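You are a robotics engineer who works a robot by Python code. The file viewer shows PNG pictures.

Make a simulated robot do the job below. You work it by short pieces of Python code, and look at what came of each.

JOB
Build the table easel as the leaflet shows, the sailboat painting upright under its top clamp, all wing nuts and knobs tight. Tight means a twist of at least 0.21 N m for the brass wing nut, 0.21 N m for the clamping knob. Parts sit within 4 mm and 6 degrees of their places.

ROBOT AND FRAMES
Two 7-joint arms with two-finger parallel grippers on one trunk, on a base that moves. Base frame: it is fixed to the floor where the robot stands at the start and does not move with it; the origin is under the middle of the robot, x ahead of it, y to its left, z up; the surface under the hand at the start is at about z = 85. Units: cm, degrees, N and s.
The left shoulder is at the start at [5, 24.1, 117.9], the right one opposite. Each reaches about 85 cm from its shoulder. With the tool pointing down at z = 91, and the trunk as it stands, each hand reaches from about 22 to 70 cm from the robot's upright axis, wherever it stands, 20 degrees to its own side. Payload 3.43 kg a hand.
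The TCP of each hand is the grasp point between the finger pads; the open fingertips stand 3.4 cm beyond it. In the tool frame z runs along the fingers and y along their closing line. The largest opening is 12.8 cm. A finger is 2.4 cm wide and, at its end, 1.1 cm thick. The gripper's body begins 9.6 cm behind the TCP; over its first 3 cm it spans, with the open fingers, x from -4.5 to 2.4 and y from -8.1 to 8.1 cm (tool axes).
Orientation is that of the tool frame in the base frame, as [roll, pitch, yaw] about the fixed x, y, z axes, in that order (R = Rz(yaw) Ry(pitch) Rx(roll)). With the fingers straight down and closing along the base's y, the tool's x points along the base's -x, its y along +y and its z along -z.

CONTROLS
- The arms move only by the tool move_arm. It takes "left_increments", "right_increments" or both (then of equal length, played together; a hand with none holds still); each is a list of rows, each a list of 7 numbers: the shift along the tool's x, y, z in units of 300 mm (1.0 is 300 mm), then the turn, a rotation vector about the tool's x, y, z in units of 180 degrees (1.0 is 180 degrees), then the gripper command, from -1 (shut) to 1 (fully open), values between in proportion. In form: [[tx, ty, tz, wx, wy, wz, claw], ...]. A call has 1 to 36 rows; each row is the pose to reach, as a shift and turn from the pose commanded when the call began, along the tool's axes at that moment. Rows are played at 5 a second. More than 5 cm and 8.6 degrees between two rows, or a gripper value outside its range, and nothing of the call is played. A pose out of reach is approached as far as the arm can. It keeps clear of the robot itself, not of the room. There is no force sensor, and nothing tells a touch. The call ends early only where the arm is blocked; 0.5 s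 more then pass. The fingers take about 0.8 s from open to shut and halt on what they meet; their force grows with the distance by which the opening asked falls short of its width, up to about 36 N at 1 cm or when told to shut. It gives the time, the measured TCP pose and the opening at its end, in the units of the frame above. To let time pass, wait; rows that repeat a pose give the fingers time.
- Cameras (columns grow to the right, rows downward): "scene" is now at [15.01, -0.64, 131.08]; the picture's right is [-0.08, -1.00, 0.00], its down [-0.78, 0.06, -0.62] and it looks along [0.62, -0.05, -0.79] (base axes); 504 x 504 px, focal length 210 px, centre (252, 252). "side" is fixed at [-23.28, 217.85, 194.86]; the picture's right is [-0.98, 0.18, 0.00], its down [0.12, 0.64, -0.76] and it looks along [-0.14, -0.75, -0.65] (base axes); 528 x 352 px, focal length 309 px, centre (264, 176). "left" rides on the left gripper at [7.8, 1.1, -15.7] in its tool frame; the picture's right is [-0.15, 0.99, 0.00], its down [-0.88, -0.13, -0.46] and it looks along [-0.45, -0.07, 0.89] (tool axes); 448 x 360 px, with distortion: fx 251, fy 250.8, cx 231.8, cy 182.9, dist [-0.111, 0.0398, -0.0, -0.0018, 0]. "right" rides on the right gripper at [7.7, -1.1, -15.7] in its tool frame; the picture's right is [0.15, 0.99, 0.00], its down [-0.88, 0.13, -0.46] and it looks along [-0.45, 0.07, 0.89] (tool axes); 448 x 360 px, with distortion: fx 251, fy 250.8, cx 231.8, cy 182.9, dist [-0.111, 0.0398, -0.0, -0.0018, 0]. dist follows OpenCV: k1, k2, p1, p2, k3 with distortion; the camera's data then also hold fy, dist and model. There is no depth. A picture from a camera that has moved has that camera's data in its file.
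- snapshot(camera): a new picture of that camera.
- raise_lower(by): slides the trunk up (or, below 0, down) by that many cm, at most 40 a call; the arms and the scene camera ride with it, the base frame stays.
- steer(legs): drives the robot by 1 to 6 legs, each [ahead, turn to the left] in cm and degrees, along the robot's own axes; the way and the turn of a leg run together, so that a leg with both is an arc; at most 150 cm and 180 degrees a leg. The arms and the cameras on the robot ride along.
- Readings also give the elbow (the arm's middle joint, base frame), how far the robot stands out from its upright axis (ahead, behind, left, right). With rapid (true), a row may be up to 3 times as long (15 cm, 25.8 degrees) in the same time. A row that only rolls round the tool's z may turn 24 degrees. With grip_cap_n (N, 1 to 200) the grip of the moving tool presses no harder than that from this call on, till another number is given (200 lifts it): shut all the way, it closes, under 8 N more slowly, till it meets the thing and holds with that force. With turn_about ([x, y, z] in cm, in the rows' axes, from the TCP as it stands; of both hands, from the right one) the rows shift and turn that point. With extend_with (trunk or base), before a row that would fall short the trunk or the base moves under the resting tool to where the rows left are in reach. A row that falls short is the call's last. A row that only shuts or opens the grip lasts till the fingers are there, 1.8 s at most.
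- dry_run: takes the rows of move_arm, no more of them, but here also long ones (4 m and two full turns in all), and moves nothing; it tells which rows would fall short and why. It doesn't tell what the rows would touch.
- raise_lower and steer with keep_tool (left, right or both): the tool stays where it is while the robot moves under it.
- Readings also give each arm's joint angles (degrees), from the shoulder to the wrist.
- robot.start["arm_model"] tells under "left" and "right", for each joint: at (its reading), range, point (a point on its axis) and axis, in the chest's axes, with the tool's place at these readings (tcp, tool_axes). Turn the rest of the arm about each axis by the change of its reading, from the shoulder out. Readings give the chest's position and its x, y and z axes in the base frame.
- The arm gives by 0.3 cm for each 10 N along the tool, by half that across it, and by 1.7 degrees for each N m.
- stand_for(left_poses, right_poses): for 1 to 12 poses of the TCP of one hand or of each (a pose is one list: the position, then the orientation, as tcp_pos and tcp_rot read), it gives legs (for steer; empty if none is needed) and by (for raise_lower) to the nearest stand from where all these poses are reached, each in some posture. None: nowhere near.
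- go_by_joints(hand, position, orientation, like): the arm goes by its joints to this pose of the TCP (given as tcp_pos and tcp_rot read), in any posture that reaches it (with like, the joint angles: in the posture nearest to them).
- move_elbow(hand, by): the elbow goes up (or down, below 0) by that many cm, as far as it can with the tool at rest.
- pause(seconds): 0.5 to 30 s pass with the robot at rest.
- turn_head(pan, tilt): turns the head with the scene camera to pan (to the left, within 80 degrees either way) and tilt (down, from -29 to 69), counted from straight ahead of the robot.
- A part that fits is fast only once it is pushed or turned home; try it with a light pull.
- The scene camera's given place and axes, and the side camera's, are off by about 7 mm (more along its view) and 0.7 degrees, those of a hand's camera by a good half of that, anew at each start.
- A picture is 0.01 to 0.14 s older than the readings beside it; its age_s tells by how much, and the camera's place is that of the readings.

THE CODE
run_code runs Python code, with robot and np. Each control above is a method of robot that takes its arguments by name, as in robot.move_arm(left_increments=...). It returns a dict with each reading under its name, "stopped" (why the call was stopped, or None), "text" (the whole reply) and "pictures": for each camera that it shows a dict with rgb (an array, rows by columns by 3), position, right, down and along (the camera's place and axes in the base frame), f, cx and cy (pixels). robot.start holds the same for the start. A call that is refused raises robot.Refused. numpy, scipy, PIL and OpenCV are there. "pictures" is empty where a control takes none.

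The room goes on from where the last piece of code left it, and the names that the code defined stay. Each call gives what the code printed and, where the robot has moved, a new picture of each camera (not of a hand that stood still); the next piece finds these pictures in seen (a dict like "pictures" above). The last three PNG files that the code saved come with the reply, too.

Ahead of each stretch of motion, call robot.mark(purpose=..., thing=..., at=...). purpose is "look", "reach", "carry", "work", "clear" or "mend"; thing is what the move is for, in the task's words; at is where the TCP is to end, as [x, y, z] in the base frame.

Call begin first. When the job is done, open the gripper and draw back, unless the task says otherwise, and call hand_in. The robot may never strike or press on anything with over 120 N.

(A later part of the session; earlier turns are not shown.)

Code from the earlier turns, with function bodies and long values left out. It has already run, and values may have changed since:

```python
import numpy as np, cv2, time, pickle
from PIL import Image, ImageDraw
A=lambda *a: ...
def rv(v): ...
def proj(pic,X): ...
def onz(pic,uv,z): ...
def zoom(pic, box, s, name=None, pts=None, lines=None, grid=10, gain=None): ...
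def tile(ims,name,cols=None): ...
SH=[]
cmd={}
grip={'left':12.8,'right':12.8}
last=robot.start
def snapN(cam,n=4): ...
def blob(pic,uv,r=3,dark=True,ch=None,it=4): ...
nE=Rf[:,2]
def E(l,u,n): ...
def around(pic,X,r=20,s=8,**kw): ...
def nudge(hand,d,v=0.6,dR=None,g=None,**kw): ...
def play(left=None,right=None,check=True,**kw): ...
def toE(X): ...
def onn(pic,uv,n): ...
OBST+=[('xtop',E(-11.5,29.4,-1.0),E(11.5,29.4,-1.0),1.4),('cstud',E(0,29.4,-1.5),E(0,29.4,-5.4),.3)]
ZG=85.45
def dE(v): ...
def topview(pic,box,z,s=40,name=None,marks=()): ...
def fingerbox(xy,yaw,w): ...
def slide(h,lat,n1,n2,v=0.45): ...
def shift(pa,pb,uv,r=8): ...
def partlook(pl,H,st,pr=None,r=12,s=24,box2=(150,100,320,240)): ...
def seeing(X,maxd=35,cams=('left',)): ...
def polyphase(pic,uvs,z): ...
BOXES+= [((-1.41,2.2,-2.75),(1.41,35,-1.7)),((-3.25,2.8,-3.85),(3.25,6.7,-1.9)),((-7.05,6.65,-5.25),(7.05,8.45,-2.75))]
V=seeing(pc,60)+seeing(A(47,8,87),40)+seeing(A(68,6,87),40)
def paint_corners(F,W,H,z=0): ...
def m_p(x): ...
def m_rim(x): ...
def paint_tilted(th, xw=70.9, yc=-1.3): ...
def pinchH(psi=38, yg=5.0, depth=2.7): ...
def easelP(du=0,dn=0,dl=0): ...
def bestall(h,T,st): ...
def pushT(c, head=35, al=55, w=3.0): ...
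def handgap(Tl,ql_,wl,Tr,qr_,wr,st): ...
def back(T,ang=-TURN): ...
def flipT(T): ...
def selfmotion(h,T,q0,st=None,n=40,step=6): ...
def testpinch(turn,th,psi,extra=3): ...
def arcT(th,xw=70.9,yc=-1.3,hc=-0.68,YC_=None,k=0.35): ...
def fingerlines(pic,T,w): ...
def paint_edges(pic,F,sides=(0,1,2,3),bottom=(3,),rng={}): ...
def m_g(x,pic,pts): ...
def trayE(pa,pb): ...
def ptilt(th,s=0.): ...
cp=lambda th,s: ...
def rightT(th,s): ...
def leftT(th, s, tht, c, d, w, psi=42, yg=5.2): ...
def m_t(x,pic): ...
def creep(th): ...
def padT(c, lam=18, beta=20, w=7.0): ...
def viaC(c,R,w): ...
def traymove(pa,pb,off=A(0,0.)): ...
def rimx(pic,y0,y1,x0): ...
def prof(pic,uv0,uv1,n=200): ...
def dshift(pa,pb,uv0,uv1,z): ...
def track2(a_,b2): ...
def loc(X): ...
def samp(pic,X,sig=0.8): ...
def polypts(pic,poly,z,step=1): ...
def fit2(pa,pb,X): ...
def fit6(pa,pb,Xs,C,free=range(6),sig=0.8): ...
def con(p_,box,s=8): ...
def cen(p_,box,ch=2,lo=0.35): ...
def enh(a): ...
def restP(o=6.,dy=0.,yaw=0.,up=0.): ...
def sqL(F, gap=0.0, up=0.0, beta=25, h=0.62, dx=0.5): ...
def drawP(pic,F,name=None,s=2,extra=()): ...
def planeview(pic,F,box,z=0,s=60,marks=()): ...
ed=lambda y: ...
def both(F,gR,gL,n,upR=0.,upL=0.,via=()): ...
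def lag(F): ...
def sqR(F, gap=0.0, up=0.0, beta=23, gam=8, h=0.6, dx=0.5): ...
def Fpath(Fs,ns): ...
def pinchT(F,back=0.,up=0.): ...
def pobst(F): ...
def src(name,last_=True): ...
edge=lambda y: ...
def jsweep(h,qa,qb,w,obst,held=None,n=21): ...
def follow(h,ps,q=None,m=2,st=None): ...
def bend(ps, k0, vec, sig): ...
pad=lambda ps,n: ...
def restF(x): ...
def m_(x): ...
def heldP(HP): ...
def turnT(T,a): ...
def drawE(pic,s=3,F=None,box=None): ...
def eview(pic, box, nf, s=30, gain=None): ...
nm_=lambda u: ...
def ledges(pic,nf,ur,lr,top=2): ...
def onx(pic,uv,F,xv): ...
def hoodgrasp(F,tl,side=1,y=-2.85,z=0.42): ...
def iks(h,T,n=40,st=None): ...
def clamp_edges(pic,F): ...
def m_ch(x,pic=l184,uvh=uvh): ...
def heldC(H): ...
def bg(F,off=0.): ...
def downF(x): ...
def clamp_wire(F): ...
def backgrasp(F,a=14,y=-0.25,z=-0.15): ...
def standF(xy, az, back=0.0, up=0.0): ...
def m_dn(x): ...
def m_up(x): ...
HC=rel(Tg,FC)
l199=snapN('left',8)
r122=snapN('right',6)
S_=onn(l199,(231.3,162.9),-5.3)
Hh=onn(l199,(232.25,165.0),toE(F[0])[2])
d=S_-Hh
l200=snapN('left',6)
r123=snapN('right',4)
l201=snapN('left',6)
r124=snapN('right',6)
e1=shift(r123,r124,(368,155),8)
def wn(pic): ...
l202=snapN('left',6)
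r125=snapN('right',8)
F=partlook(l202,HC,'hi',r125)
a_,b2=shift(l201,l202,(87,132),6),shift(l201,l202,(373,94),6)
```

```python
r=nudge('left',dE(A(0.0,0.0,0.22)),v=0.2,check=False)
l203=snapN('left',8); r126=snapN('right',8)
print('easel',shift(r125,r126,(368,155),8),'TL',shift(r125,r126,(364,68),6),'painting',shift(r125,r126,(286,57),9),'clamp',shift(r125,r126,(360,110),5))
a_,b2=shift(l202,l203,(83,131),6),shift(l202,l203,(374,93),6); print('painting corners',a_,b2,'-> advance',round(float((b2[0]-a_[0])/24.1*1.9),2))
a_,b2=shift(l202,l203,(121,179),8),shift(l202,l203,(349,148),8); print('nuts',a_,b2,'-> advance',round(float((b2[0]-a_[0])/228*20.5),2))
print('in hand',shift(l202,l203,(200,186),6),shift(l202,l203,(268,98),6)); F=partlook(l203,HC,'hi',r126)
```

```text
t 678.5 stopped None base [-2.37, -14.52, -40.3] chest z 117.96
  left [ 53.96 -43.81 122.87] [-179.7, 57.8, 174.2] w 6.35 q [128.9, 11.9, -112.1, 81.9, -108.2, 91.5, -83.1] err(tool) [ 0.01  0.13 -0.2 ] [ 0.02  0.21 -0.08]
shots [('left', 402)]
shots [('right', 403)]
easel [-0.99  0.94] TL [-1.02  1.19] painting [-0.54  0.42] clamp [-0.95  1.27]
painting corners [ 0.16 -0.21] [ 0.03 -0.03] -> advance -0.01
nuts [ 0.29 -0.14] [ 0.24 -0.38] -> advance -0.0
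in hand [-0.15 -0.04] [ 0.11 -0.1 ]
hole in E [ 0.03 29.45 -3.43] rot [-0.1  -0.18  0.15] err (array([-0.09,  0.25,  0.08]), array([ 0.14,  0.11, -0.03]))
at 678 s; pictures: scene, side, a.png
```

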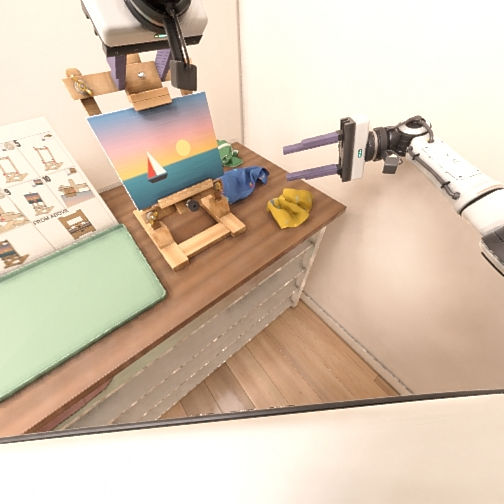

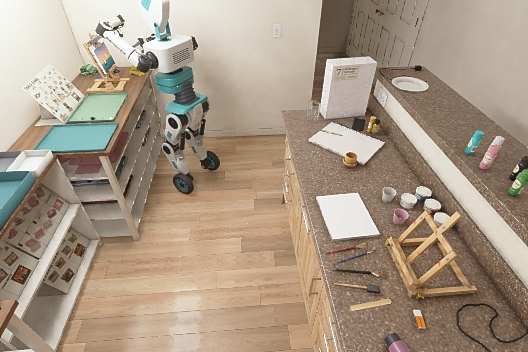

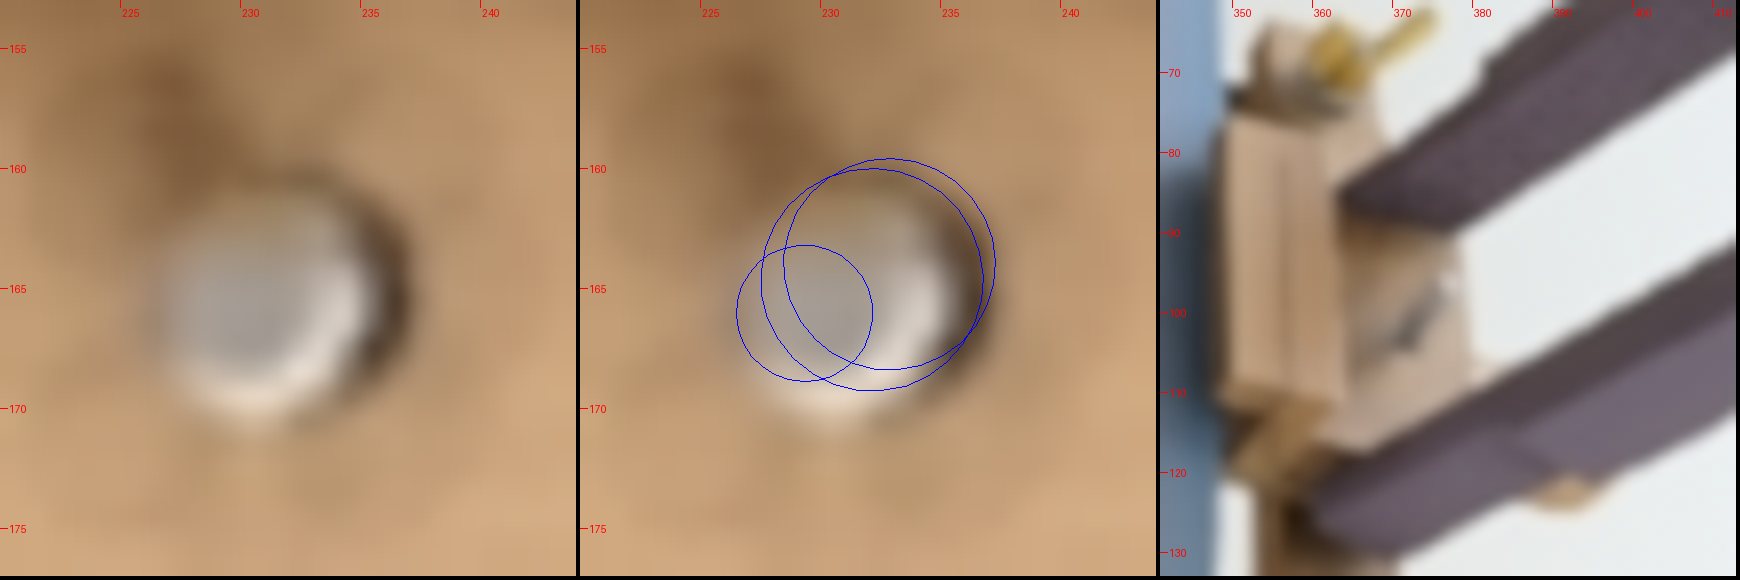

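```python
import linecache
for n in ['trip','pickT','descend2','carry_to_stud','safe','clear','release_plan']:
    print(*src(n)) if not isinstance(src(n),str) else print(src(n))
```

```text
code97 def trip(h,T1,out,inn,g1=None,T0=None,g0=None,held=None,k0=(0,0,0),k1=(0,0,0),vmax=4.2,v1=0.45,v0=0.9,**kw):
    # straight out by 'out', a smooth arc, straight in from T1+inn
    T0=T0 or cmd[h]; g0=grip[h] if g0 is None else g0; g1=g0 if g1 is None else g1
    Ta=(T0[0]+A(out),T0[1]); Tb=(T1[0]+A(inn),T1[1])
    mid=route(h,Tb,d0=k0,d1=k1,held=held,g1=g1,T0=Ta,g0=g0,v=2.5,**kw)
    W=([(Ta[0],Ta[1],g0)] if np.linalg.norm(out)>0 else [])+mid+([(T1[0],T1[1],g1)] if np.linalg.norm(inn)>0 else [])
    return retime((T0[0],T0[1],g0),W,vmax=vmax,v1=v1,v0=v0)

code82 def pickT(xy,yaw,z): return A(xy[0],xy[1],z+3.4),down(yaw)

code174 def descend2(pic,X,ztip,wopen,off=(0,-0.055),R=None,vmax=1.3):
    p,R0=cmd['left']; R=R0 if R is None else R; T=toolof(pic); d=A(X)-FP(T,(off[0],off[1],0)); 
    Tg=A(p[0]+d[0],p[1]+d[1],ztip+3.4)
    ps=retime((p,R0,grip['left']),[(Tg+A(0,0,2.0),R,wopen),(Tg,R,wopen)],vmax=vmax,blend=0.6)
    return Tg,ps+[(Tg,R,0)]

code99 def carry_to_stud(name,wh,thing,gap=3.2,up=4.5,k0=(0,2,5),k1=None,roll=90,tip=None,run=True,**kw):
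    tip=STUD[name] if tip is None else tip
    T1=sqT(tip+A(0,0,-gap),roll,wh)
    ps=trip('left',T1,(0,0,up),(0,0,0),k0=k0,k1=(-4*nE+2*lE+2*uE) if k1 is None else k1,vmax=3.8,v1=0.8,**kw)
    print(len(ps),steps('left',ps)); w=clear({'left':ps},None,OBST)
    if run:
        safe({'left':ps[2:]},None,None,0.9,ignore=('table',))
        mark('carry',thing,T1[0]); play(left=ps)
    return ps

code51 def safe(poses,held=None,obst=None,mind=1.0,ignore=(),q4=140):
    w=clear(poses,held,OBST if obst is None else obst)
    bad=[(k,v) for k,v in w.items() if v[0]<mind and not any(i in k for i in ignore)]
    for h,ps in poses.items():
        q=A(last[h+'_joint angles'])
        for i,(p_,R_,g_) in enumerate(ps):
            q,e,el=ik2(h,p_,R_,q,m=2)
            if e>0.15 or q[3]>q4: bad.append((h,i,e,q.round(0))); break
    if bad: raise RuntimeError(str(bad))

code28 def clear(poses,held=None,obst=(),other=True,verbose=True,st=None):
    # poses: {hand: rows}; held: {hand: [(a,b,r) in the tool frame]}; obst: [(name,a,b,r)]
    n=max(len(v) for v in poses.values()); q={h:A(last[h+'_joint angles']) for h in cmd}; worst={}; ike={h:0 for h in cmd}; qs={h:[] for h in cmd}
    def note(k,d,i):
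        if k not in worst or d<worst[k][0]: worst[k]=(round(float(d),1),i)
    c,Rc=chest(st); body=[('trunk',c+Rc@A(0,-7,-30),c+Rc@A(0,7,-30),11),('trunk',c+Rc@A(0,-7,-15),c+Rc@A(0,7,-15),11),('chest',c+Rc@A(0,-7,0),c+Rc@A(0,7,0),11),('head',c+Rc@A(8,0,20),c+Rc@A(12,0,28),10)]
    for i in range(n):
        C={}
        for h in cmd:
            if h in poses:
                p,R,w=poses[h][min(i,len(poses[h])-1)]; q[h],e,_=ik2(h,p,R,q[h],st,m=2); ike[h]=max(ike[h],e); qs[h].append(q[h])
            else: p,R=cmd[h]; w=grip[h]
            C[h]=caps(h,p,R,q[h],max(w,1),st)+[('held',FP((p,R),a),FP((p,R),b),r) for a,b,r in (held or {}).get(h,[])]
            if h not in poses: continue
            for nm,a,b,r in C[h]:
                if nm=='held':
                    for n2,c2,d2,r2 in C[h][:3]: note((h,'held',n2),segd(a,b,c2,d2)-r-r2,i)
                note((h,nm,'wall'),min(a[1]+0.09*a[0],b[1]+0.09*b[0])+89.5-r,i)
                if max(a[0]+0.0,b[0])>28: note((h,nm,'table'),min(a[2],b[2])-r-85.3,i)
                for n2,c2,d2,r2 in list(obst)+(body if nm!='upper' else []): note((h,nm,n2),segd(a,b,A(c2),A(d2))-r-r2,i)
        for nm,a,b,r in C['left']:
            for n2,c2,d2,r2 in C['right']: note(('L'+nm,'R'+n2),segd(a,b,c2,d2)-r-r2,i)
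    if verbose:
        print('rows',n,'ik',{h:ike[h] for h in poses},'closest',sorted([(v,k) for k,v in worst.items()])[:6])
        for h in poses: print('  ',h,'q end',q[h].round(0),'min',np.min(qs[h],0).round(0),'max',np.max(qs[h],0).round(0))
    return worst

code104 def release_plan(Tg,wopen=2.9,ease=0.2,out=2.2,inn=4.5,k0=None,k1=(0,0,6),g1=None,**kw):
    p,R=cmd['left']; Trel=(p-ease*nE,R)
    ps=trip('left',Tg,-out*nE,(0,0,inn),g1=wopen if g1 is None else g1,T0=Trel,g0=wopen,k0=(-4*nE+3*lE+3*uE) if k0 is None else k0,k1=k1,**kw)
    print(len(ps),steps('left',ps)); w=clear({'left':ps},None,OBST)
    return [(Trel[0],Trel[1],grip['left']),(Trel[0],Trel[1],wopen)],ps
at 678 s; pictures: none, as the robot has not moved
```

```python
for n in ['route','jroute','play','caps','sqT','slide','nudge','offset']:
    s=src(n); print(*s) if not isinstance(s,str) else print(s)
```

```text
code57 def route(h,T1,d0=(0,0,0),d1=(0,0,0),held=None,obst=None,g1=None,flip=False,gap=3.5,zmin=89.5,T0=None,g0=None,v=4.2,other=True,w=None,q6max=98,dmin=27.5):
    # a smooth path from T0 (leaving along d0) to T1 (arriving from T1 + d1)
    T0=T0 or cmd[h]; g0=grip[h] if g0 is None else g0; g1=g0 if g1 is None else g1; obst=list(OBST if obst is None else obst)
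    c,Rc=chest(); sh=c+Rc@PTS[h][1]
    obst+=[('trunk',c+Rc@A(0,-7,z),c+Rc@A(0,7,z),11) for z in(-30,-15,0)]+[('head',c+Rc@A(8,0,20),c+Rc@A(12,0,28),10)]
    if other:
        o='right' if h=='left' else 'left'; obst+=caps(o,*cmd[o],A(last[o+'_joint angles']),max(grip[o],1))
    Oa=np.array([o[1] for o in obst],float); Ob=np.array([o[2] for o in obst],float); Or=np.array([o[3] for o in obst],float); Ov=Ob-Oa; Ol=np.maximum((Ov**2).sum(1),1e-9)
    Q=handpts(h,w if w is not None else max(g0,g1,1),held); wg=R2rv(T0[1].T@T1[1])
    if flip: wg=wg*(1-360/np.linalg.norm(wg))
    a,b=T0[0]+A(d0),T1[0]+A(d1)
    def curve(x,s):
        p=bez([T0[0],a,a+(b-a)/3+x[:3],a+(b-a)*2/3+x[3:6],b,T1[0]],s)
        wv=bez([np.zeros(3),np.zeros(3),wg/3+x[6:9]*3,wg*2/3+x[9:12]*3,wg,wg],s)
        return p,T0[1]@Rot.from_rotvec(np.radians(wv)).as_matrix()
    s=np.linspace(0,1,33)
    def meas_(x):
        p,R=curve(x,s); X=p[:,None]+np.einsum('sij,qj->sqi',R,Q[:,:3])
        t=np.clip(((X[:,:,None]-Oa)*Ov).sum(-1)/Ol,0,1); D=np.linalg.norm(X[:,:,None]-Oa-t[...,None]*Ov,axis=-1)-Or-Q[:,3][None,:,None]
        Z=X[...,2]-Q[:,3]; wr=p-23.6*R[:,:,2]; dv=wr-sh; dist=np.linalg.norm(dv,axis=1); ax=dv/dist[:,None]
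        al=np.arccos(np.clip((dist**2+29.5**2-31**2)/(2*dist*29.5),-1,1))
        out=Rc@A(0,1 if h=='left' else -1,0); best=np.full(len(s),180.)
        for k in (0.0,0.5,1.0,2.0):
            e=out+A(0,0,k)+Rc@A(0.3,0,0); e=e-(ax@e)[:,None]*ax; e/=np.linalg.norm(e,axis=1)[:,None]
            fa=ax*np.cos(al)[:,None]-e*np.sin(al)[:,None]; best=np.minimum(best,np.degrees(np.arccos(np.clip((fa*R[:,:,2]).sum(1),-1,1))))
        return D.min(1),Z.min(1),dist,best,(X[...,1]+0.09*X[...,0]+89.5-Q[:,3]).min(1),p
    def relax(val,lim,p,slope=0.45):
        d0_=np.linalg.norm(p-p[0],axis=1); d1_=np.linalg.norm(p-p[-1],axis=1)
        if val.ndim==2: d0_=d0_[:,None]; d1_=d1_[:,None]
        return np.minimum(lim,np.minimum(val[0]+slope*d0_,val[-1]+slope*d1_))
    def f(x):
        D,Z,dist,q6,wall,p=meas_(x)
        pos=lambda v: np.maximum(v,0)
        return np.r_[x*0.25,3*pos(relax(D,gap,p,0.3)-D).ravel(),3*pos(relax(Z,zmin,p)-Z),3*pos(relax(dist,dmin,p,0.2)-dist),3*pos(dist-max(57,dist[0],dist[-1])),0.3*pos(q6-max(q6max,q6[0],q6[-1])),3*pos(relax(wall,4,p)-wall)]
    best=None
    for x0 in (np.zeros(12),np.r_[-12,0,5,-12,0,5,np.zeros(6)]):
        r=least_squares(f,x0,max_nfev=40)
        if best is None or r.cost<best.cost: best=r
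        if best.cost<15: break
    x=best.x; ss=np.linspace(0,1,400); p,R=curve(x,ss)
    ang=np.degrees(np.linalg.norm(Rot.from_matrix(np.einsum('sji,sjk->sik',R[:-1],R[1:])).as_rotvec(),axis=1))
    cum=np.r_[0,np.cumsum(np.maximum(np.linalg.norm(np.diff(p,axis=0),axis=1),ang*0.55)+1e-6)]
    L=profile(cum[-1],v); si=np.interp(L,cum,ss); p,R=curve(x,si)
    print('route cost %.1f'%best.cost,x.round(0))
    return [(p[i],R[i],g0+(g1-g0)*min(1,1.3*L[i]/cum[-1])) for i in range(len(si))]

code196 def jroute(h,Ta,Tb,qa,qb,d0,d1,held=None,obst=None,w=2.0,gap=3.5,zmin=90,mar=9,wq=0.02,wp=0.25,g0=0,g1=0,nfev=40):
    qa=ik2(h,Ta[0],Ta[1],qa,m=4,it=100)[0]; qb=ik2(h,Tb[0],Tb[1],qb,m=4,it=150)[0]
    q1=ik2(h,Ta[0]+A(d0),Ta[1],qa,m=2,it=60)[0]; q2=ik2(h,Tb[0]+A(d1),Tb[1],qb,m=1,it=60)[0]
    c,Rc=chest(); obst=list(OBST if obst is None else obst)+[('trunk',c+Rc@A(0,-7,z),c+Rc@A(0,7,z),11) for z in(-30,-15,0)]+[('head',c+Rc@A(8,0,20),c+Rc@A(12,0,28),10)]
    o='right' if h=='left' else 'left'; obst+=caps(o,*cmd[o],A(last[o+'_joint angles']),max(grip[o],1))
    Oa=np.array([k[1] for k in obst],float); Ov=np.array([k[2] for k in obst],float)-Oa; Or=np.array([k[3] for k in obst],float); Ol=np.maximum((Ov**2).sum(1),1e-9)
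    Q=handpts(h,w,held); rg=np.array(AM[h]['range'],float); s=np.linspace(0,1,29)
    def curve(x,s): return bez([qa,q1]+[q1+(q2-q1)*(k+1)/4+x[7*k:7*k+7] for k in range(3)]+[q2,qb],s)
    def rel_(val,lim,p,sl):
        a=np.linalg.norm(p-p[0],axis=1); b=np.linalg.norm(p-p[-1],axis=1)
        if val.ndim==2: a=a[:,None]; b=b[:,None]
        return np.maximum(np.minimum(lim,np.minimum(val[0]+sl*a,val[-1]+sl*b))-val,0)
    def f(x):
        q=curve(x,s); p,R,el,wr=fkv(h,q); X=p[:,None]+np.einsum('sij,qj->sqi',R,Q[:,:3])
        X=np.concatenate([X,np.stack([el+(wr-el)*k for k in(0,.33,.66)],1)],1); r=np.r_[Q[:,3],5.5,4.5,4.2]
        t=np.clip(((X[:,:,None]-Oa)*Ov).sum(-1)/Ol,0,1); D=(np.linalg.norm(X[:,:,None]-Oa-t[...,None]*Ov,axis=-1)-Or-r[None,:,None]).min(1)
        M=np.minimum(q-rg[:,0],rg[:,1]-q); ang=np.degrees(Rot.from_matrix(np.einsum('sji,sjk->sik',R[:-1],R[1:])).magnitude())
        return np.r_[wq*np.diff(q,axis=0).ravel()*4,wp*np.diff(p,axis=0).ravel()*4,wp*2*ang,3*rel_(D,gap,p,0.3).ravel(),3*rel_((X[...,2]-r).min(1),zmin,p,0.45),0.7*rel_(M,mar,p,0.4).ravel()]
    r=least_squares(f,np.zeros(21),max_nfev=nfev,x_scale=10.); ss=np.linspace(0,1,300); q=curve(r.x,ss); p,R,_,_=fkv(h,q)
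    p=p+(Ta[0]-p[0])*(1-ss)[:,None]+(Tb[0]-p[-1])*ss[:,None]
    ang=np.degrees(Rot.from_matrix(np.einsum('sji,sjk->sik',R[:-1],R[1:])).magnitude()); cum=np.r_[0,np.cumsum(np.maximum(np.linalg.norm(np.diff(p,axis=0),axis=1),ang*0.55)+1e-6)]
    idx=np.searchsorted(cum,np.linspace(0,cum[-1],int(cum[-1]/2.5)+2)[1:-1]); print('jroute cost %.0f length %.0f'%(r.cost,cum[-1]),'q mid',q[150].round(0))
    return [(p[i],R[i],g0+(g1-g0)*min(1,1.3*cum[i]/cum[-1])) for i in idx]+[(Tb[0],Tb[1],g1)]

code41 def play(left=None,right=None,check=True,**kw):
    if check:
        for h,ps in (('left',left),('right',right)):
            if ps is not None and len(ps)>3:
                t=dry(**{h:ps})
                if 'every row is in reach' not in t: raise RuntimeError(t)
    r=_play(left=left,right=right,**kw)
    for h,ps in (('left',left),('right',right)):
        if ps is not None:
            p,R=meas(h)
            if r['stopped'] or np.linalg.norm(p-cmd[h][0])>2 or np.linalg.norm(R2rv(R.T@cmd[h][1]))>4:
                print(r['text']); sync(h); PAIRS[h]=[]; raise RuntimeError('the move ended early')
    return r

code82 def caps(h,p,R,q,w=12.8,st=None):
    c,Rc=chest(st); pt=fkj(h,q)[3]@Rc.T+c; T=(p,R); cy=1.1 if h=='left' else -1.1; by=max(5.8,w/2+0.7)
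    C=[('upper',pt[1],pt[3],5.5),('fore',pt[3],pt[5],4.2),('wrist',pt[5],pt[5],4.7),('flange',pt[5],FP(T,(0,0,-16)),3.4),('cam',FP(T,(8,cy,-17)),FP(T,(4,cy,-17.5)),2.4)]
    for x_ in(-3.5,1.4):
        for z_ in(-10.6,-14.5): C.append(('body',FP(T,(x_,-by,z_)),FP(T,(x_,by,z_)),1.1))
    for s in(-1,1): C.append(('finger',FP(T,(0,s*(w/2+.6),2.3)),FP(T,(0,s*(w/2+1),-10)),1.3))
    return C

code86 def sqT(lun,roll=90,off=(0,0,3.4)):
    R=axesR(nE,-uE)@rv([0,0,roll]); return E(*lun)-R@A(off),R

code103 def slide(h,lat,n1,n2,v=0.45):
    p,R=cmd[h]; g=grip[h]; a=p+dE(A(lat[0],lat[1],n1)); b=p+dE(A(lat[0],lat[1],n2))
    k=max(2,int(np.ceil((n2-n1)/v)))
    return [((p+a)/2+dE(A(lat[0],lat[1],0))*0.3,R,g),(a,R,g)]+[(a+(b-a)*(i+1)/k,R,g) for i in range(k)]

code33 def nudge(hand,d,v=0.6,dR=None,g=None,**kw):
    p,R=cmd[hand]; return go(hand,[(p+A(d),R if dR is None else dR@R,g)],v=v,**kw)

code88 def offset(pic,uvs,ns,uvw,zw):
    # (l,u,n) from the held part's hole to the stud's tip
    S_=onn(pic,uvs,ns); w=inhand(pic,uvw,zw); W_=toE(FP(toolof(pic),w)); return S_-W_,S_,w
at 678 s; pictures: none, as the robot has not moved
```

```python
for o in OBST: print(o[0],toE(A(o[1])).round(1),toE(A(o[2])).round(1),o[3])
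print(len(BOXES)); print(cmd['left'][0],grip, last['left_joint angles'])
s53=snapN('scene',4)
w1=A(45.3,11.6,ZG+0.45); k1=A(56.8,11.8,87.66)
print(proj(s53,w1),proj(s53,k1))
tile([zoom(s53,(0,0,504,504),2,grid=50,pts=[proj(s53,w1),proj(s53,k1)])],'a.png'); 
tile([zoom(r126,(0,0,448,360),2.2,grid=50)],'b.png'); tile([zoom(l203,(0,0,448,360),2.2,grid=50)],'c.png'); time.sleep(0.4)
```

```text
uprR [-9.5  0.   0. ] [-9.5 32.   0. ] 1.5
uprL [ 9.5 -0.  -0. ] [ 9.5 32.   0. ] 1.5
leaf [59.4 26.  27.4] [58.9 -2.5 18.2] 1
leaf [48.8 26.  27.7] [48.3 -2.4 18.5] 1
leaf [38.2 26.1 28. ] [37.7 -2.3 18.8] 1
leaf [27.6 26.2 28.4] [27.1 -2.3 19.1] 1
leaf [17.  26.2 28.7] [16.5 -2.2 19.4] 1
stud [-9.5  4.4 -0.8] [-9.5  4.4 -3.4] 0.3
stud [-9.5 29.4 -0.8] [-9.5 29.4 -3.4] 0.3
stud [ 9.5  4.4 -0.8] [ 9.5  4.4 -3.4] 0.3
stud [ 9.5 29.4 -0.8] [ 9.5 29.4 -3.4] 0.3
sock [-9.5 -2.   0. ] [-9.5 -4.   0. ] 2.8
sock [ 9.5 -2.   0. ] [ 9.5 -4.  -0. ] 2.8
xlow [-11.5   4.4  -1.3] [11.5  4.4 -1.3] 1.4
cstud [ 0.   4.4 -1.8] [ 0.   4.4 -5.7] 0.3
xtop [-11.5  29.4  -1. ] [11.5 29.4 -1. ] 1.4
cstud [ 0.  29.4 -1.5] [ 0.  29.4 -5.4] 0.3
nutLL [ 9.5  4.4 -3. ] [ 9.5  4.5 -3.2] 1.7
nutLR [-9.5  4.4 -3. ] [-9.5  4.5 -3.2] 1.7
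nutTL [ 9.4 29.4 -2.6] [ 9.4 29.4 -2.9] 1.7
nutTR [-9.5 29.5 -2.6] [-9.5 29.5 -2.9] 1.7
mast [ 0.   3.5 -2.3] [-0.  34.5 -1.8] 1.45
shelf [-6.3  7.6 -4.3] [ 6.3  7.6 -4.3] 1.3
paint [10.6  8.4 -3.5] [-10.6   8.4  -3.5] 0.85
paint [-10.6   8.4  -3.5] [-10.6  24.6  -3.2] 0.85
paint [-10.6  24.6  -3.2] [10.7 24.6 -3.2] 0.85
paint [10.7 24.6 -3.2] [10.6  8.4 -3.5] 0.85
paint [10.6 10.  -3.4] [-10.6  10.   -3.4] 0.75
paint [10.6 11.7 -3.4] [-10.6  11.7  -3.4] 0.75
paint [10.6 13.3 -3.4] [-10.6  13.3  -3.4] 0.75
paint [10.6 14.9 -3.3] [-10.6  14.9  -3.3] 0.75
paint [10.6 16.5 -3.3] [-10.6  16.5  -3.3] 0.75
paint [10.7 18.1 -3.3] [-10.6  18.1  -3.3] 0.75
paint [10.6 19.8 -3.3] [-10.6  19.8  -3.3] 0.75
paint [10.7 21.4 -3.2] [-10.6  21.4  -3.2] 0.75
paint [10.6 23.  -3.2] [-10.6  23.   -3.2] 0.75
9
[ 54.12 -43.96 122.77] {'left': np.float64(0.0), 'right': np.float64(5.5)} [128.9, 11.9, -112.1, 81.9, -108.2, 91.5, -83.1]
shots [('scene', 404)]
[-42.21 411.4 ] [-59.33 358.97]
at 678 s; pictures: a.png, b.png, c.png
```

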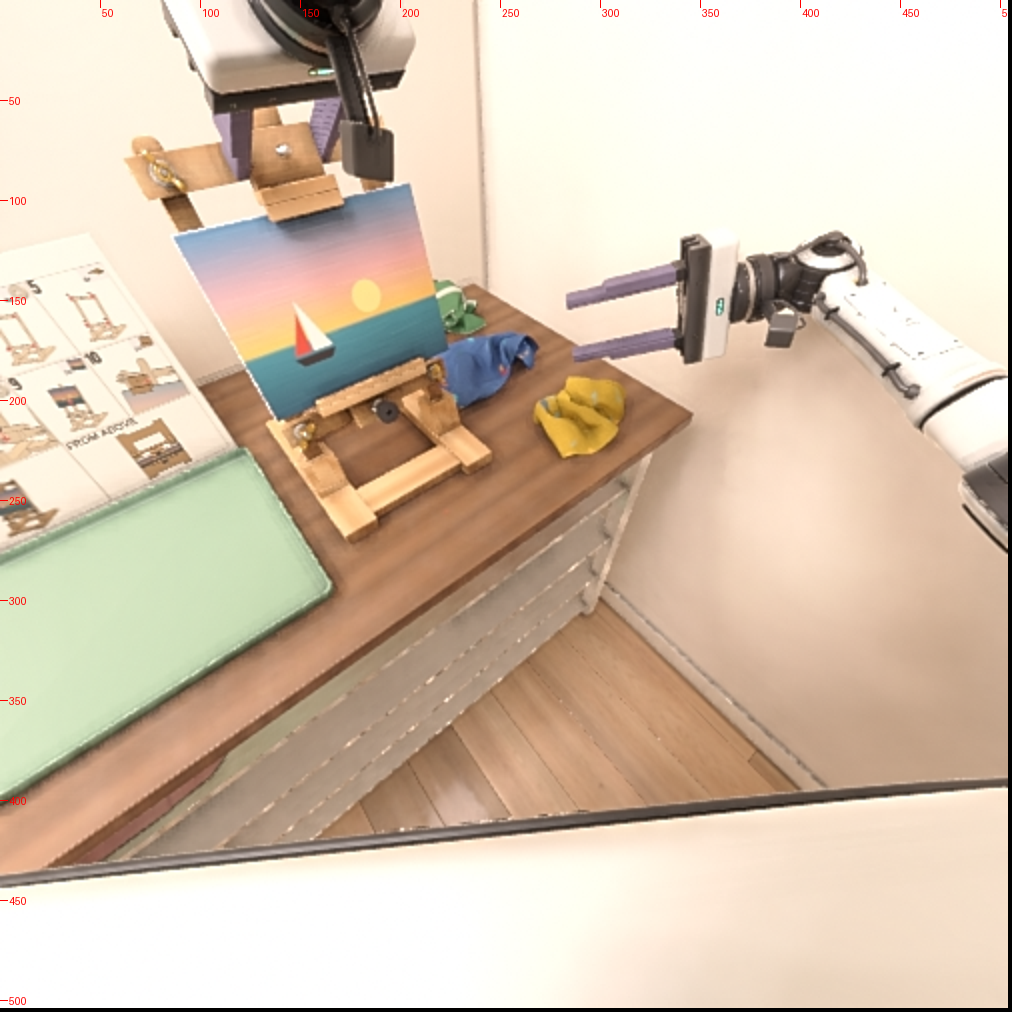

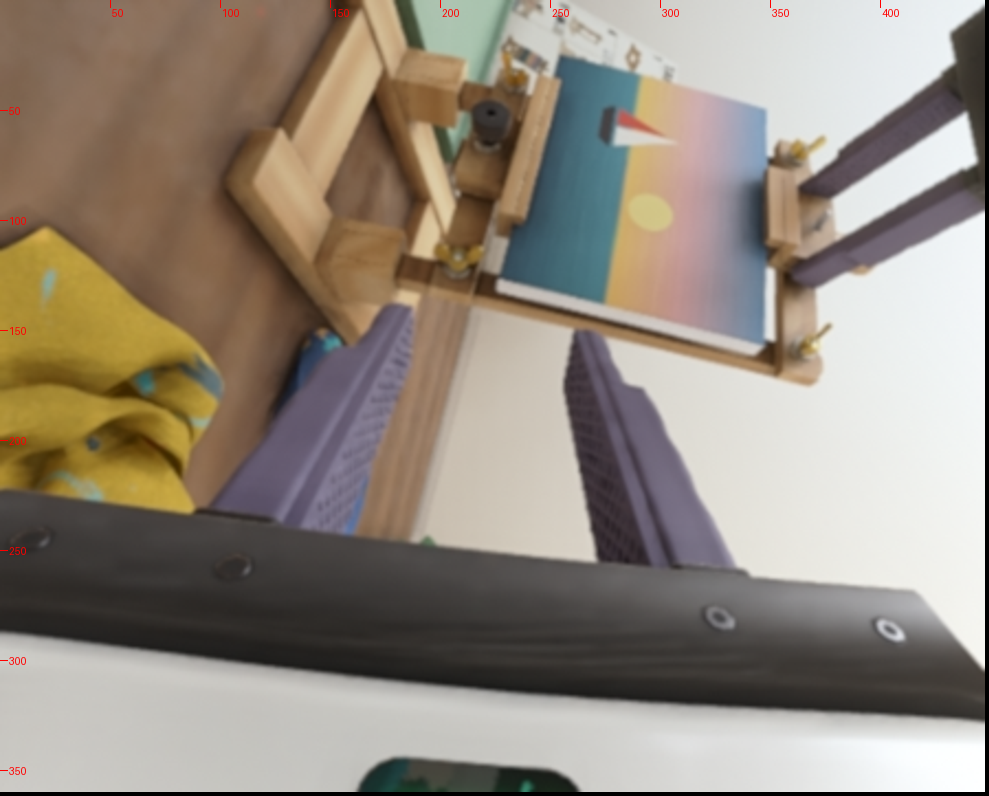

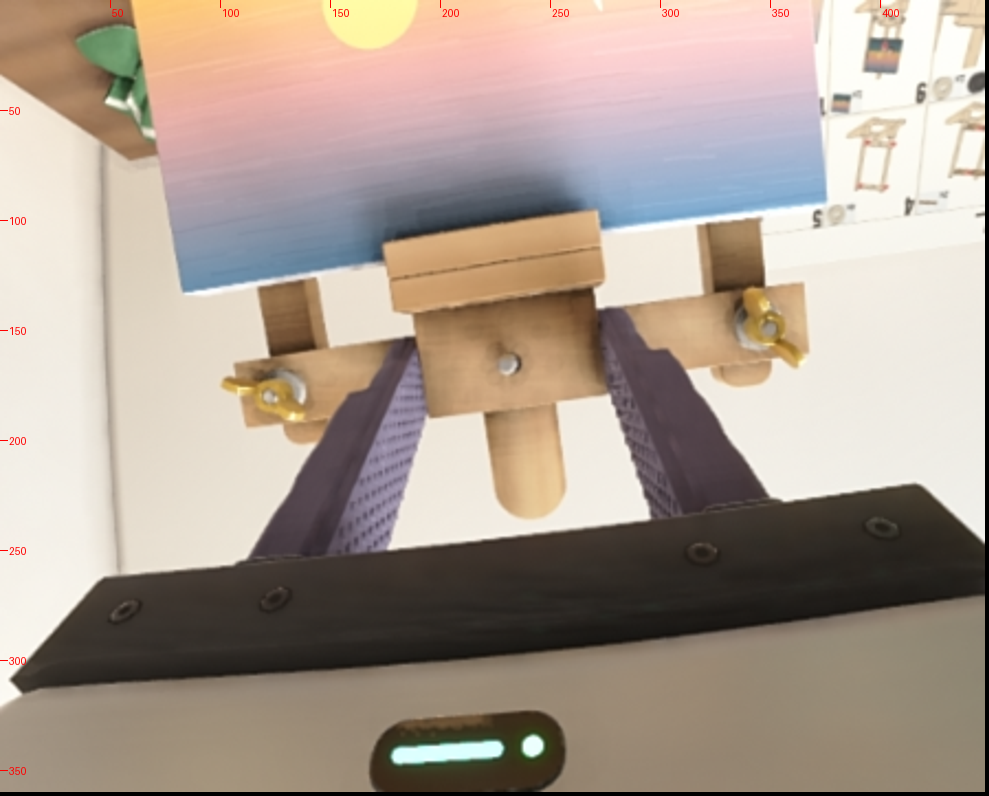

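```python
s=src('seeing'); print(*s)
V=seeing(w1,25); print([(v[0],round(float(v[1]),1)) if len(v)>1 else v for v in V][:40])
V2=seeing(k1,25); print([(v[0],round(float(v[1]),1)) for v in V2][:40])
print(*src('learn')); print(*src('toolof')); print(*src('cerr')); print(*src('iks'))
```

```text
code230 def seeing(X,maxd=35,cams=('left',)):
    out=[]
    for p_ in SH:
        if p_['cam'] in cams:
            uv=proj(p_,X); d=(X-p_['position'])
            if d@p_['along']>0 and 15<uv[0]<433 and 12<uv[1]<240 and np.linalg.norm(d)<maxd and d@p_['along']/np.linalg.norm(d)>0.6: out.append((p_['id'],uv.round(0),round(np.linalg.norm(d)),unit(d).round(2)))
    return out

Traceback (most recent call last):
  File "code387", line 2, in <module>
    V=seeing(w1,25); print([(v[0],round(float(v[1]),1)) if len(v)>1 else v for v in V][:40])
                                        ~~~~~^^^^^^
TypeError: only length-1 arrays can be converted to Python scalars
at 678 s; pictures: none, as the robot has not moved
```

```python
V=seeing(w1,45,('left','right')); print([(v[0],v[2]) for v in V][:70])
V2=seeing(k1,45,('left','right')); print([(v[0],v[2]) for v in V2][:70])
print(*src('learn')); print(*src('toolof')); print(*src('cerr')); print(*src('iks'))
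```

```text
[(37, 36), (122, 30), (179, 28), (180, 25), (289, 25), (290, 31), (291, 25), (292, 26), (293, 25), (295, 25), (300, 22), (302, 21), (304, 21), (306, 22), (309, 21), (312, 22), (314, 22), (317, 22), (319, 21), (322, 21), (324, 22), (344, 21), (345, 32), (347, 31), (384, 38), (386, 37)]
[(4, 35), (17, 33), (39, 36), (41, 35), (51, 28), (122, 35), (179, 22), (180, 19), (195, 22), (196, 20), (289, 32), (290, 37), (291, 32), (292, 33), (293, 32), (294, 31), (295, 32), (296, 31), (298, 34), (300, 27), (301, 31), (302, 27), (303, 31), (304, 27), (306, 27), (309, 27), (312, 27), (314, 27), (317, 27), (319, 27), (322, 27), (324, 27), (326, 19), (329, 17), (331, 17), (333, 18), (335, 18), (338, 17), (339, 31), (341, 18), (342, 32), (345, 36)]
code38 def learn(pic,verbose=True):
    # keep the estimate of the commanded pose true: fit one rigid offset to all free-air readings
    h=pic['cam']; PAIRS[h].append([cmd[h],toolof(pic)]); PAIRS[h]=PAIRS[h][-14:]; c0=cmd[h][0]
    def ap(x,T): Rd=rv(x[3:]); return c0+Rd@(T[0]-c0)+x[:3],Rd@T[1]
    def f(x): return np.concatenate([np.r_[(ap(x,c)[0]-m[0])/0.1,R2rv(m[1].T@ap(x,c)[1])/0.15] for c,m in PAIRS[h]])
    x=least_squares(f,np.zeros(6),loss='soft_l1').x
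    for pr in PAIRS[h]: pr[0]=ap(x,pr[0])
    cmd[h]=ap(x,cmd[h]); e=cerr(pic)
    if verbose: print('learn',x,'err now',e[0],e[1])

code85 def toolof(pic):
    c,Rc=rawpose(pic); e=EPS.get(pic['id'])
    if e is not None:
        cc=CAL[pic['cam']]; p1=c+Rc@(cc[:3]+e[:3]); R1=Rc@rv(cc[3:]+e[3:]); Rc=R1@rv(cc[3:]).T; c=p1-Rc@cc[:3]
    t,Rm=MT[pic['cam']]; R=Rc@Rm.T; return c-R@t,R

code29 def cerr(pic):
    h=pic['cam']; p,R=toolof(pic); return p-cmd[h][0],R2rv(cmd[h][1].T@R)

code351 def iks(h,T,n=40,st=None):
    rng=np.random.default_rng(1); out={}
    for i in range(n):
        q0=RG[h][:,0]+(RG[h][:,1]-RG[h][:,0])*rng.random(7); q0[:4]=A(90,50,-80,80)+rng.normal(size=4)*30
        q,e,el=ik2(h,*T,q0,st,m=3,it=80)
        if e<0.05:
            b_=bestm(h,T,st,q)
            if b_:
                key=(int(np.sign(b_[1][5])),int(np.sign(b_[1][4])))
                if key not in out or b_[0]>out[key][0]: out[key]=(b_[0],b_[1].tolist(),b_[2].tolist())
    return out
at 678 s; pictures: none, as the robot has not moved
```

```python
ims=[]
for i in (344,345,384,386,324,347):
    im=around(SH[i],w1,r=45,s=5,grid=10,pts=proj(SH[i],w1[None])); ImageDraw.Draw(im).text((5,25),str(i),fill='blue'); ims.append(im)
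tile(ims,'a.png',3)
ims=[]
for i in (341,338,345,342,329,180):
    im=around(SH[i],k1,r=45,s=5,grid=10,pts=proj(SH[i],k1[None])); ImageDraw.Draw(im).text((5,25),str(i),fill='blue'); ims.append(im)
tile(ims,'b.png',3); time.sleep(0.4)
print([(i,SH[i]['cam']) for i in (344,345,384,386,324,347,341,338,342)])
```

```text
[(344, 'left'), (345, 'right'), (384, 'left'), (386, 'left'), (324, 'left'), (347, 'left'), (341, 'left'), (338, 'left'), (342, 'right')]
at 678 s; pictures: a.png, b.png
```

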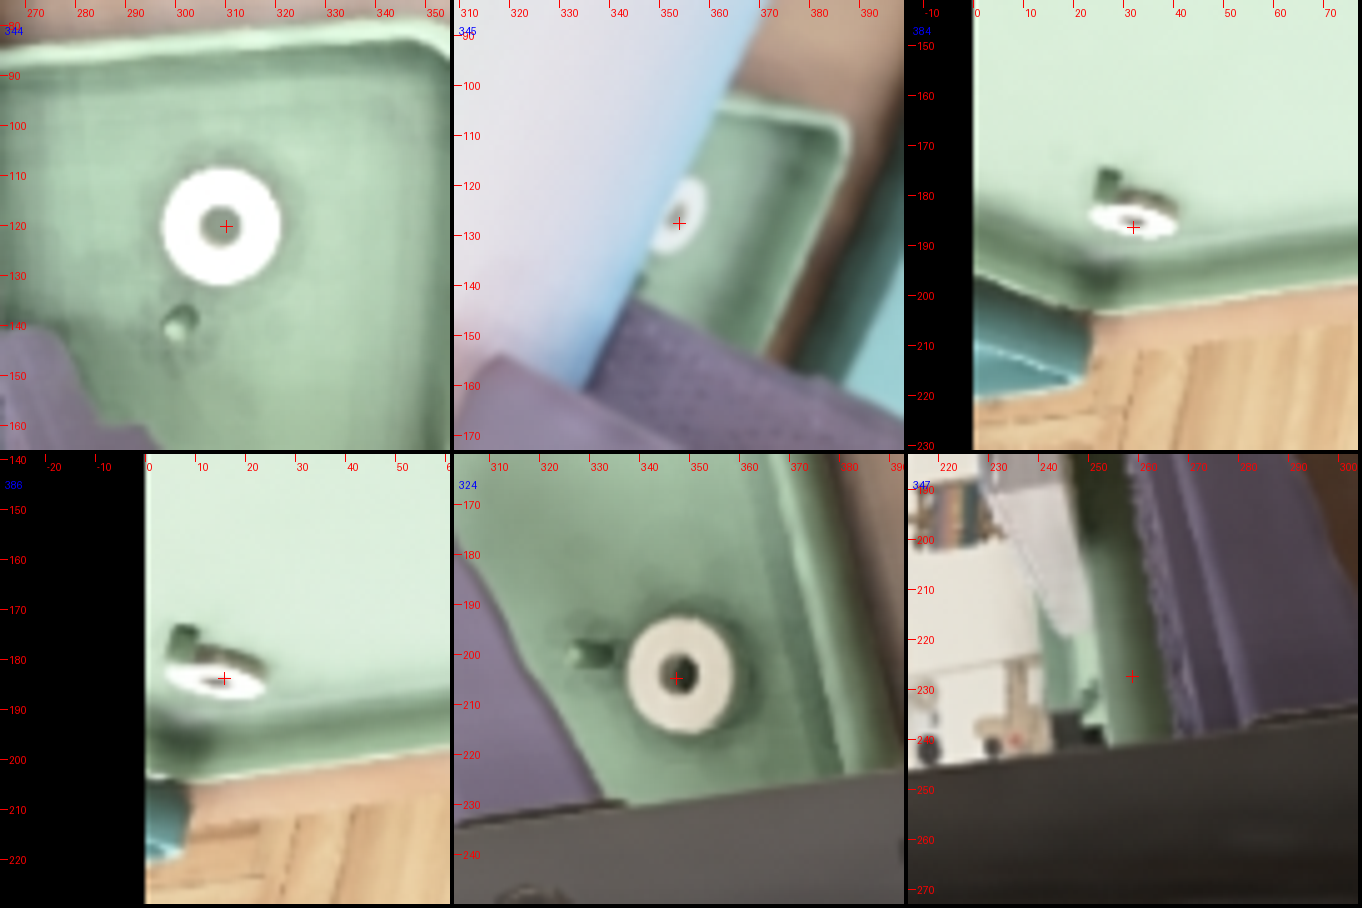

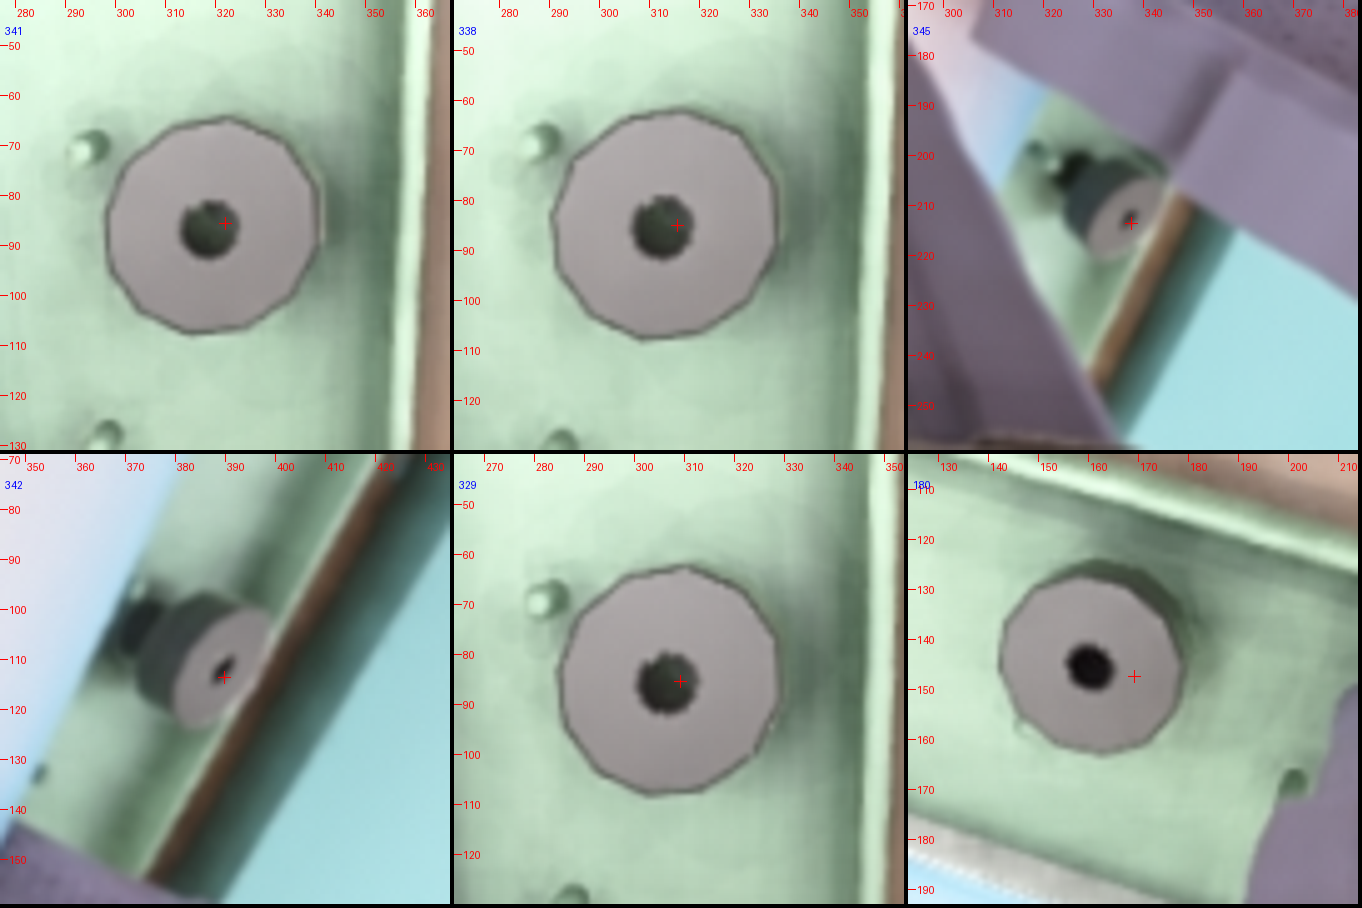

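```python
p_=SH[344]
print('washer',onz(p_,blob(p_,(309,120),4),ZG+0.45),'pin foot',onz(p_,(302,138.5),ZG),'pin top',onz(p_,(300,141),ZG+0.9))
p_=SH[324]; print('washer',onz(p_,blob(p_,(348,204),4),ZG+0.45),'pin foot',onz(p_,(333,200),ZG),'pin top',onz(p_,(327.5,200),ZG+0.9))
print(*src('fingerbox'));print(*src('down'))
for yaw in (-20,-30): pass
topview(SH[344],(39,5,52,18),ZG+0.3,60,'a.png',marks=fingerbox(w1[:2],-25,2.9))
topview(SH[341],(50,5,63,18),87.3,60,'b.png',marks=fingerbox(k1[:2],-90,3.9)); time.sleep(0.4)
print(polyphase(SH[341],[(322,64),(333,68),(340,77),(341.5,88),(335.5,99.5),(326,106.3),(315,107.7),(304.5,103),(298.7,94.5),(298,83),(302,73.3),(311,66.3)],87.66))
```

```text
washer [45.28 11.53 85.9 ] pin foot [46.77 10.69 85.45] pin top [46.77 10.71 86.35]
washer [45.14 11.6  85.9 ] pin foot [46.67 10.72 85.45] pin top [46.64 10.75 86.35]
code96 def fingerbox(xy,yaw,w):
    R=down(yaw); out=[]
    for s in(-1,1): out.append([A(xy[0],xy[1],0)+R@A(a,s*b,0) for a,b in((-1.2,w/2),(1.2,w/2),(1.2,w/2+1.1),(-1.2,w/2+1.1),(-1.2,w/2))])
    return out

code6 def down(yaw=0): return rv([0,0,yaw])@rpy2R([180,0,180])

(array([56.79, 11.59, 87.66]), np.float64(1.386740339341477), np.float64(28.415212885090448))
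at 678 s; pictures: a.png, b.png
```

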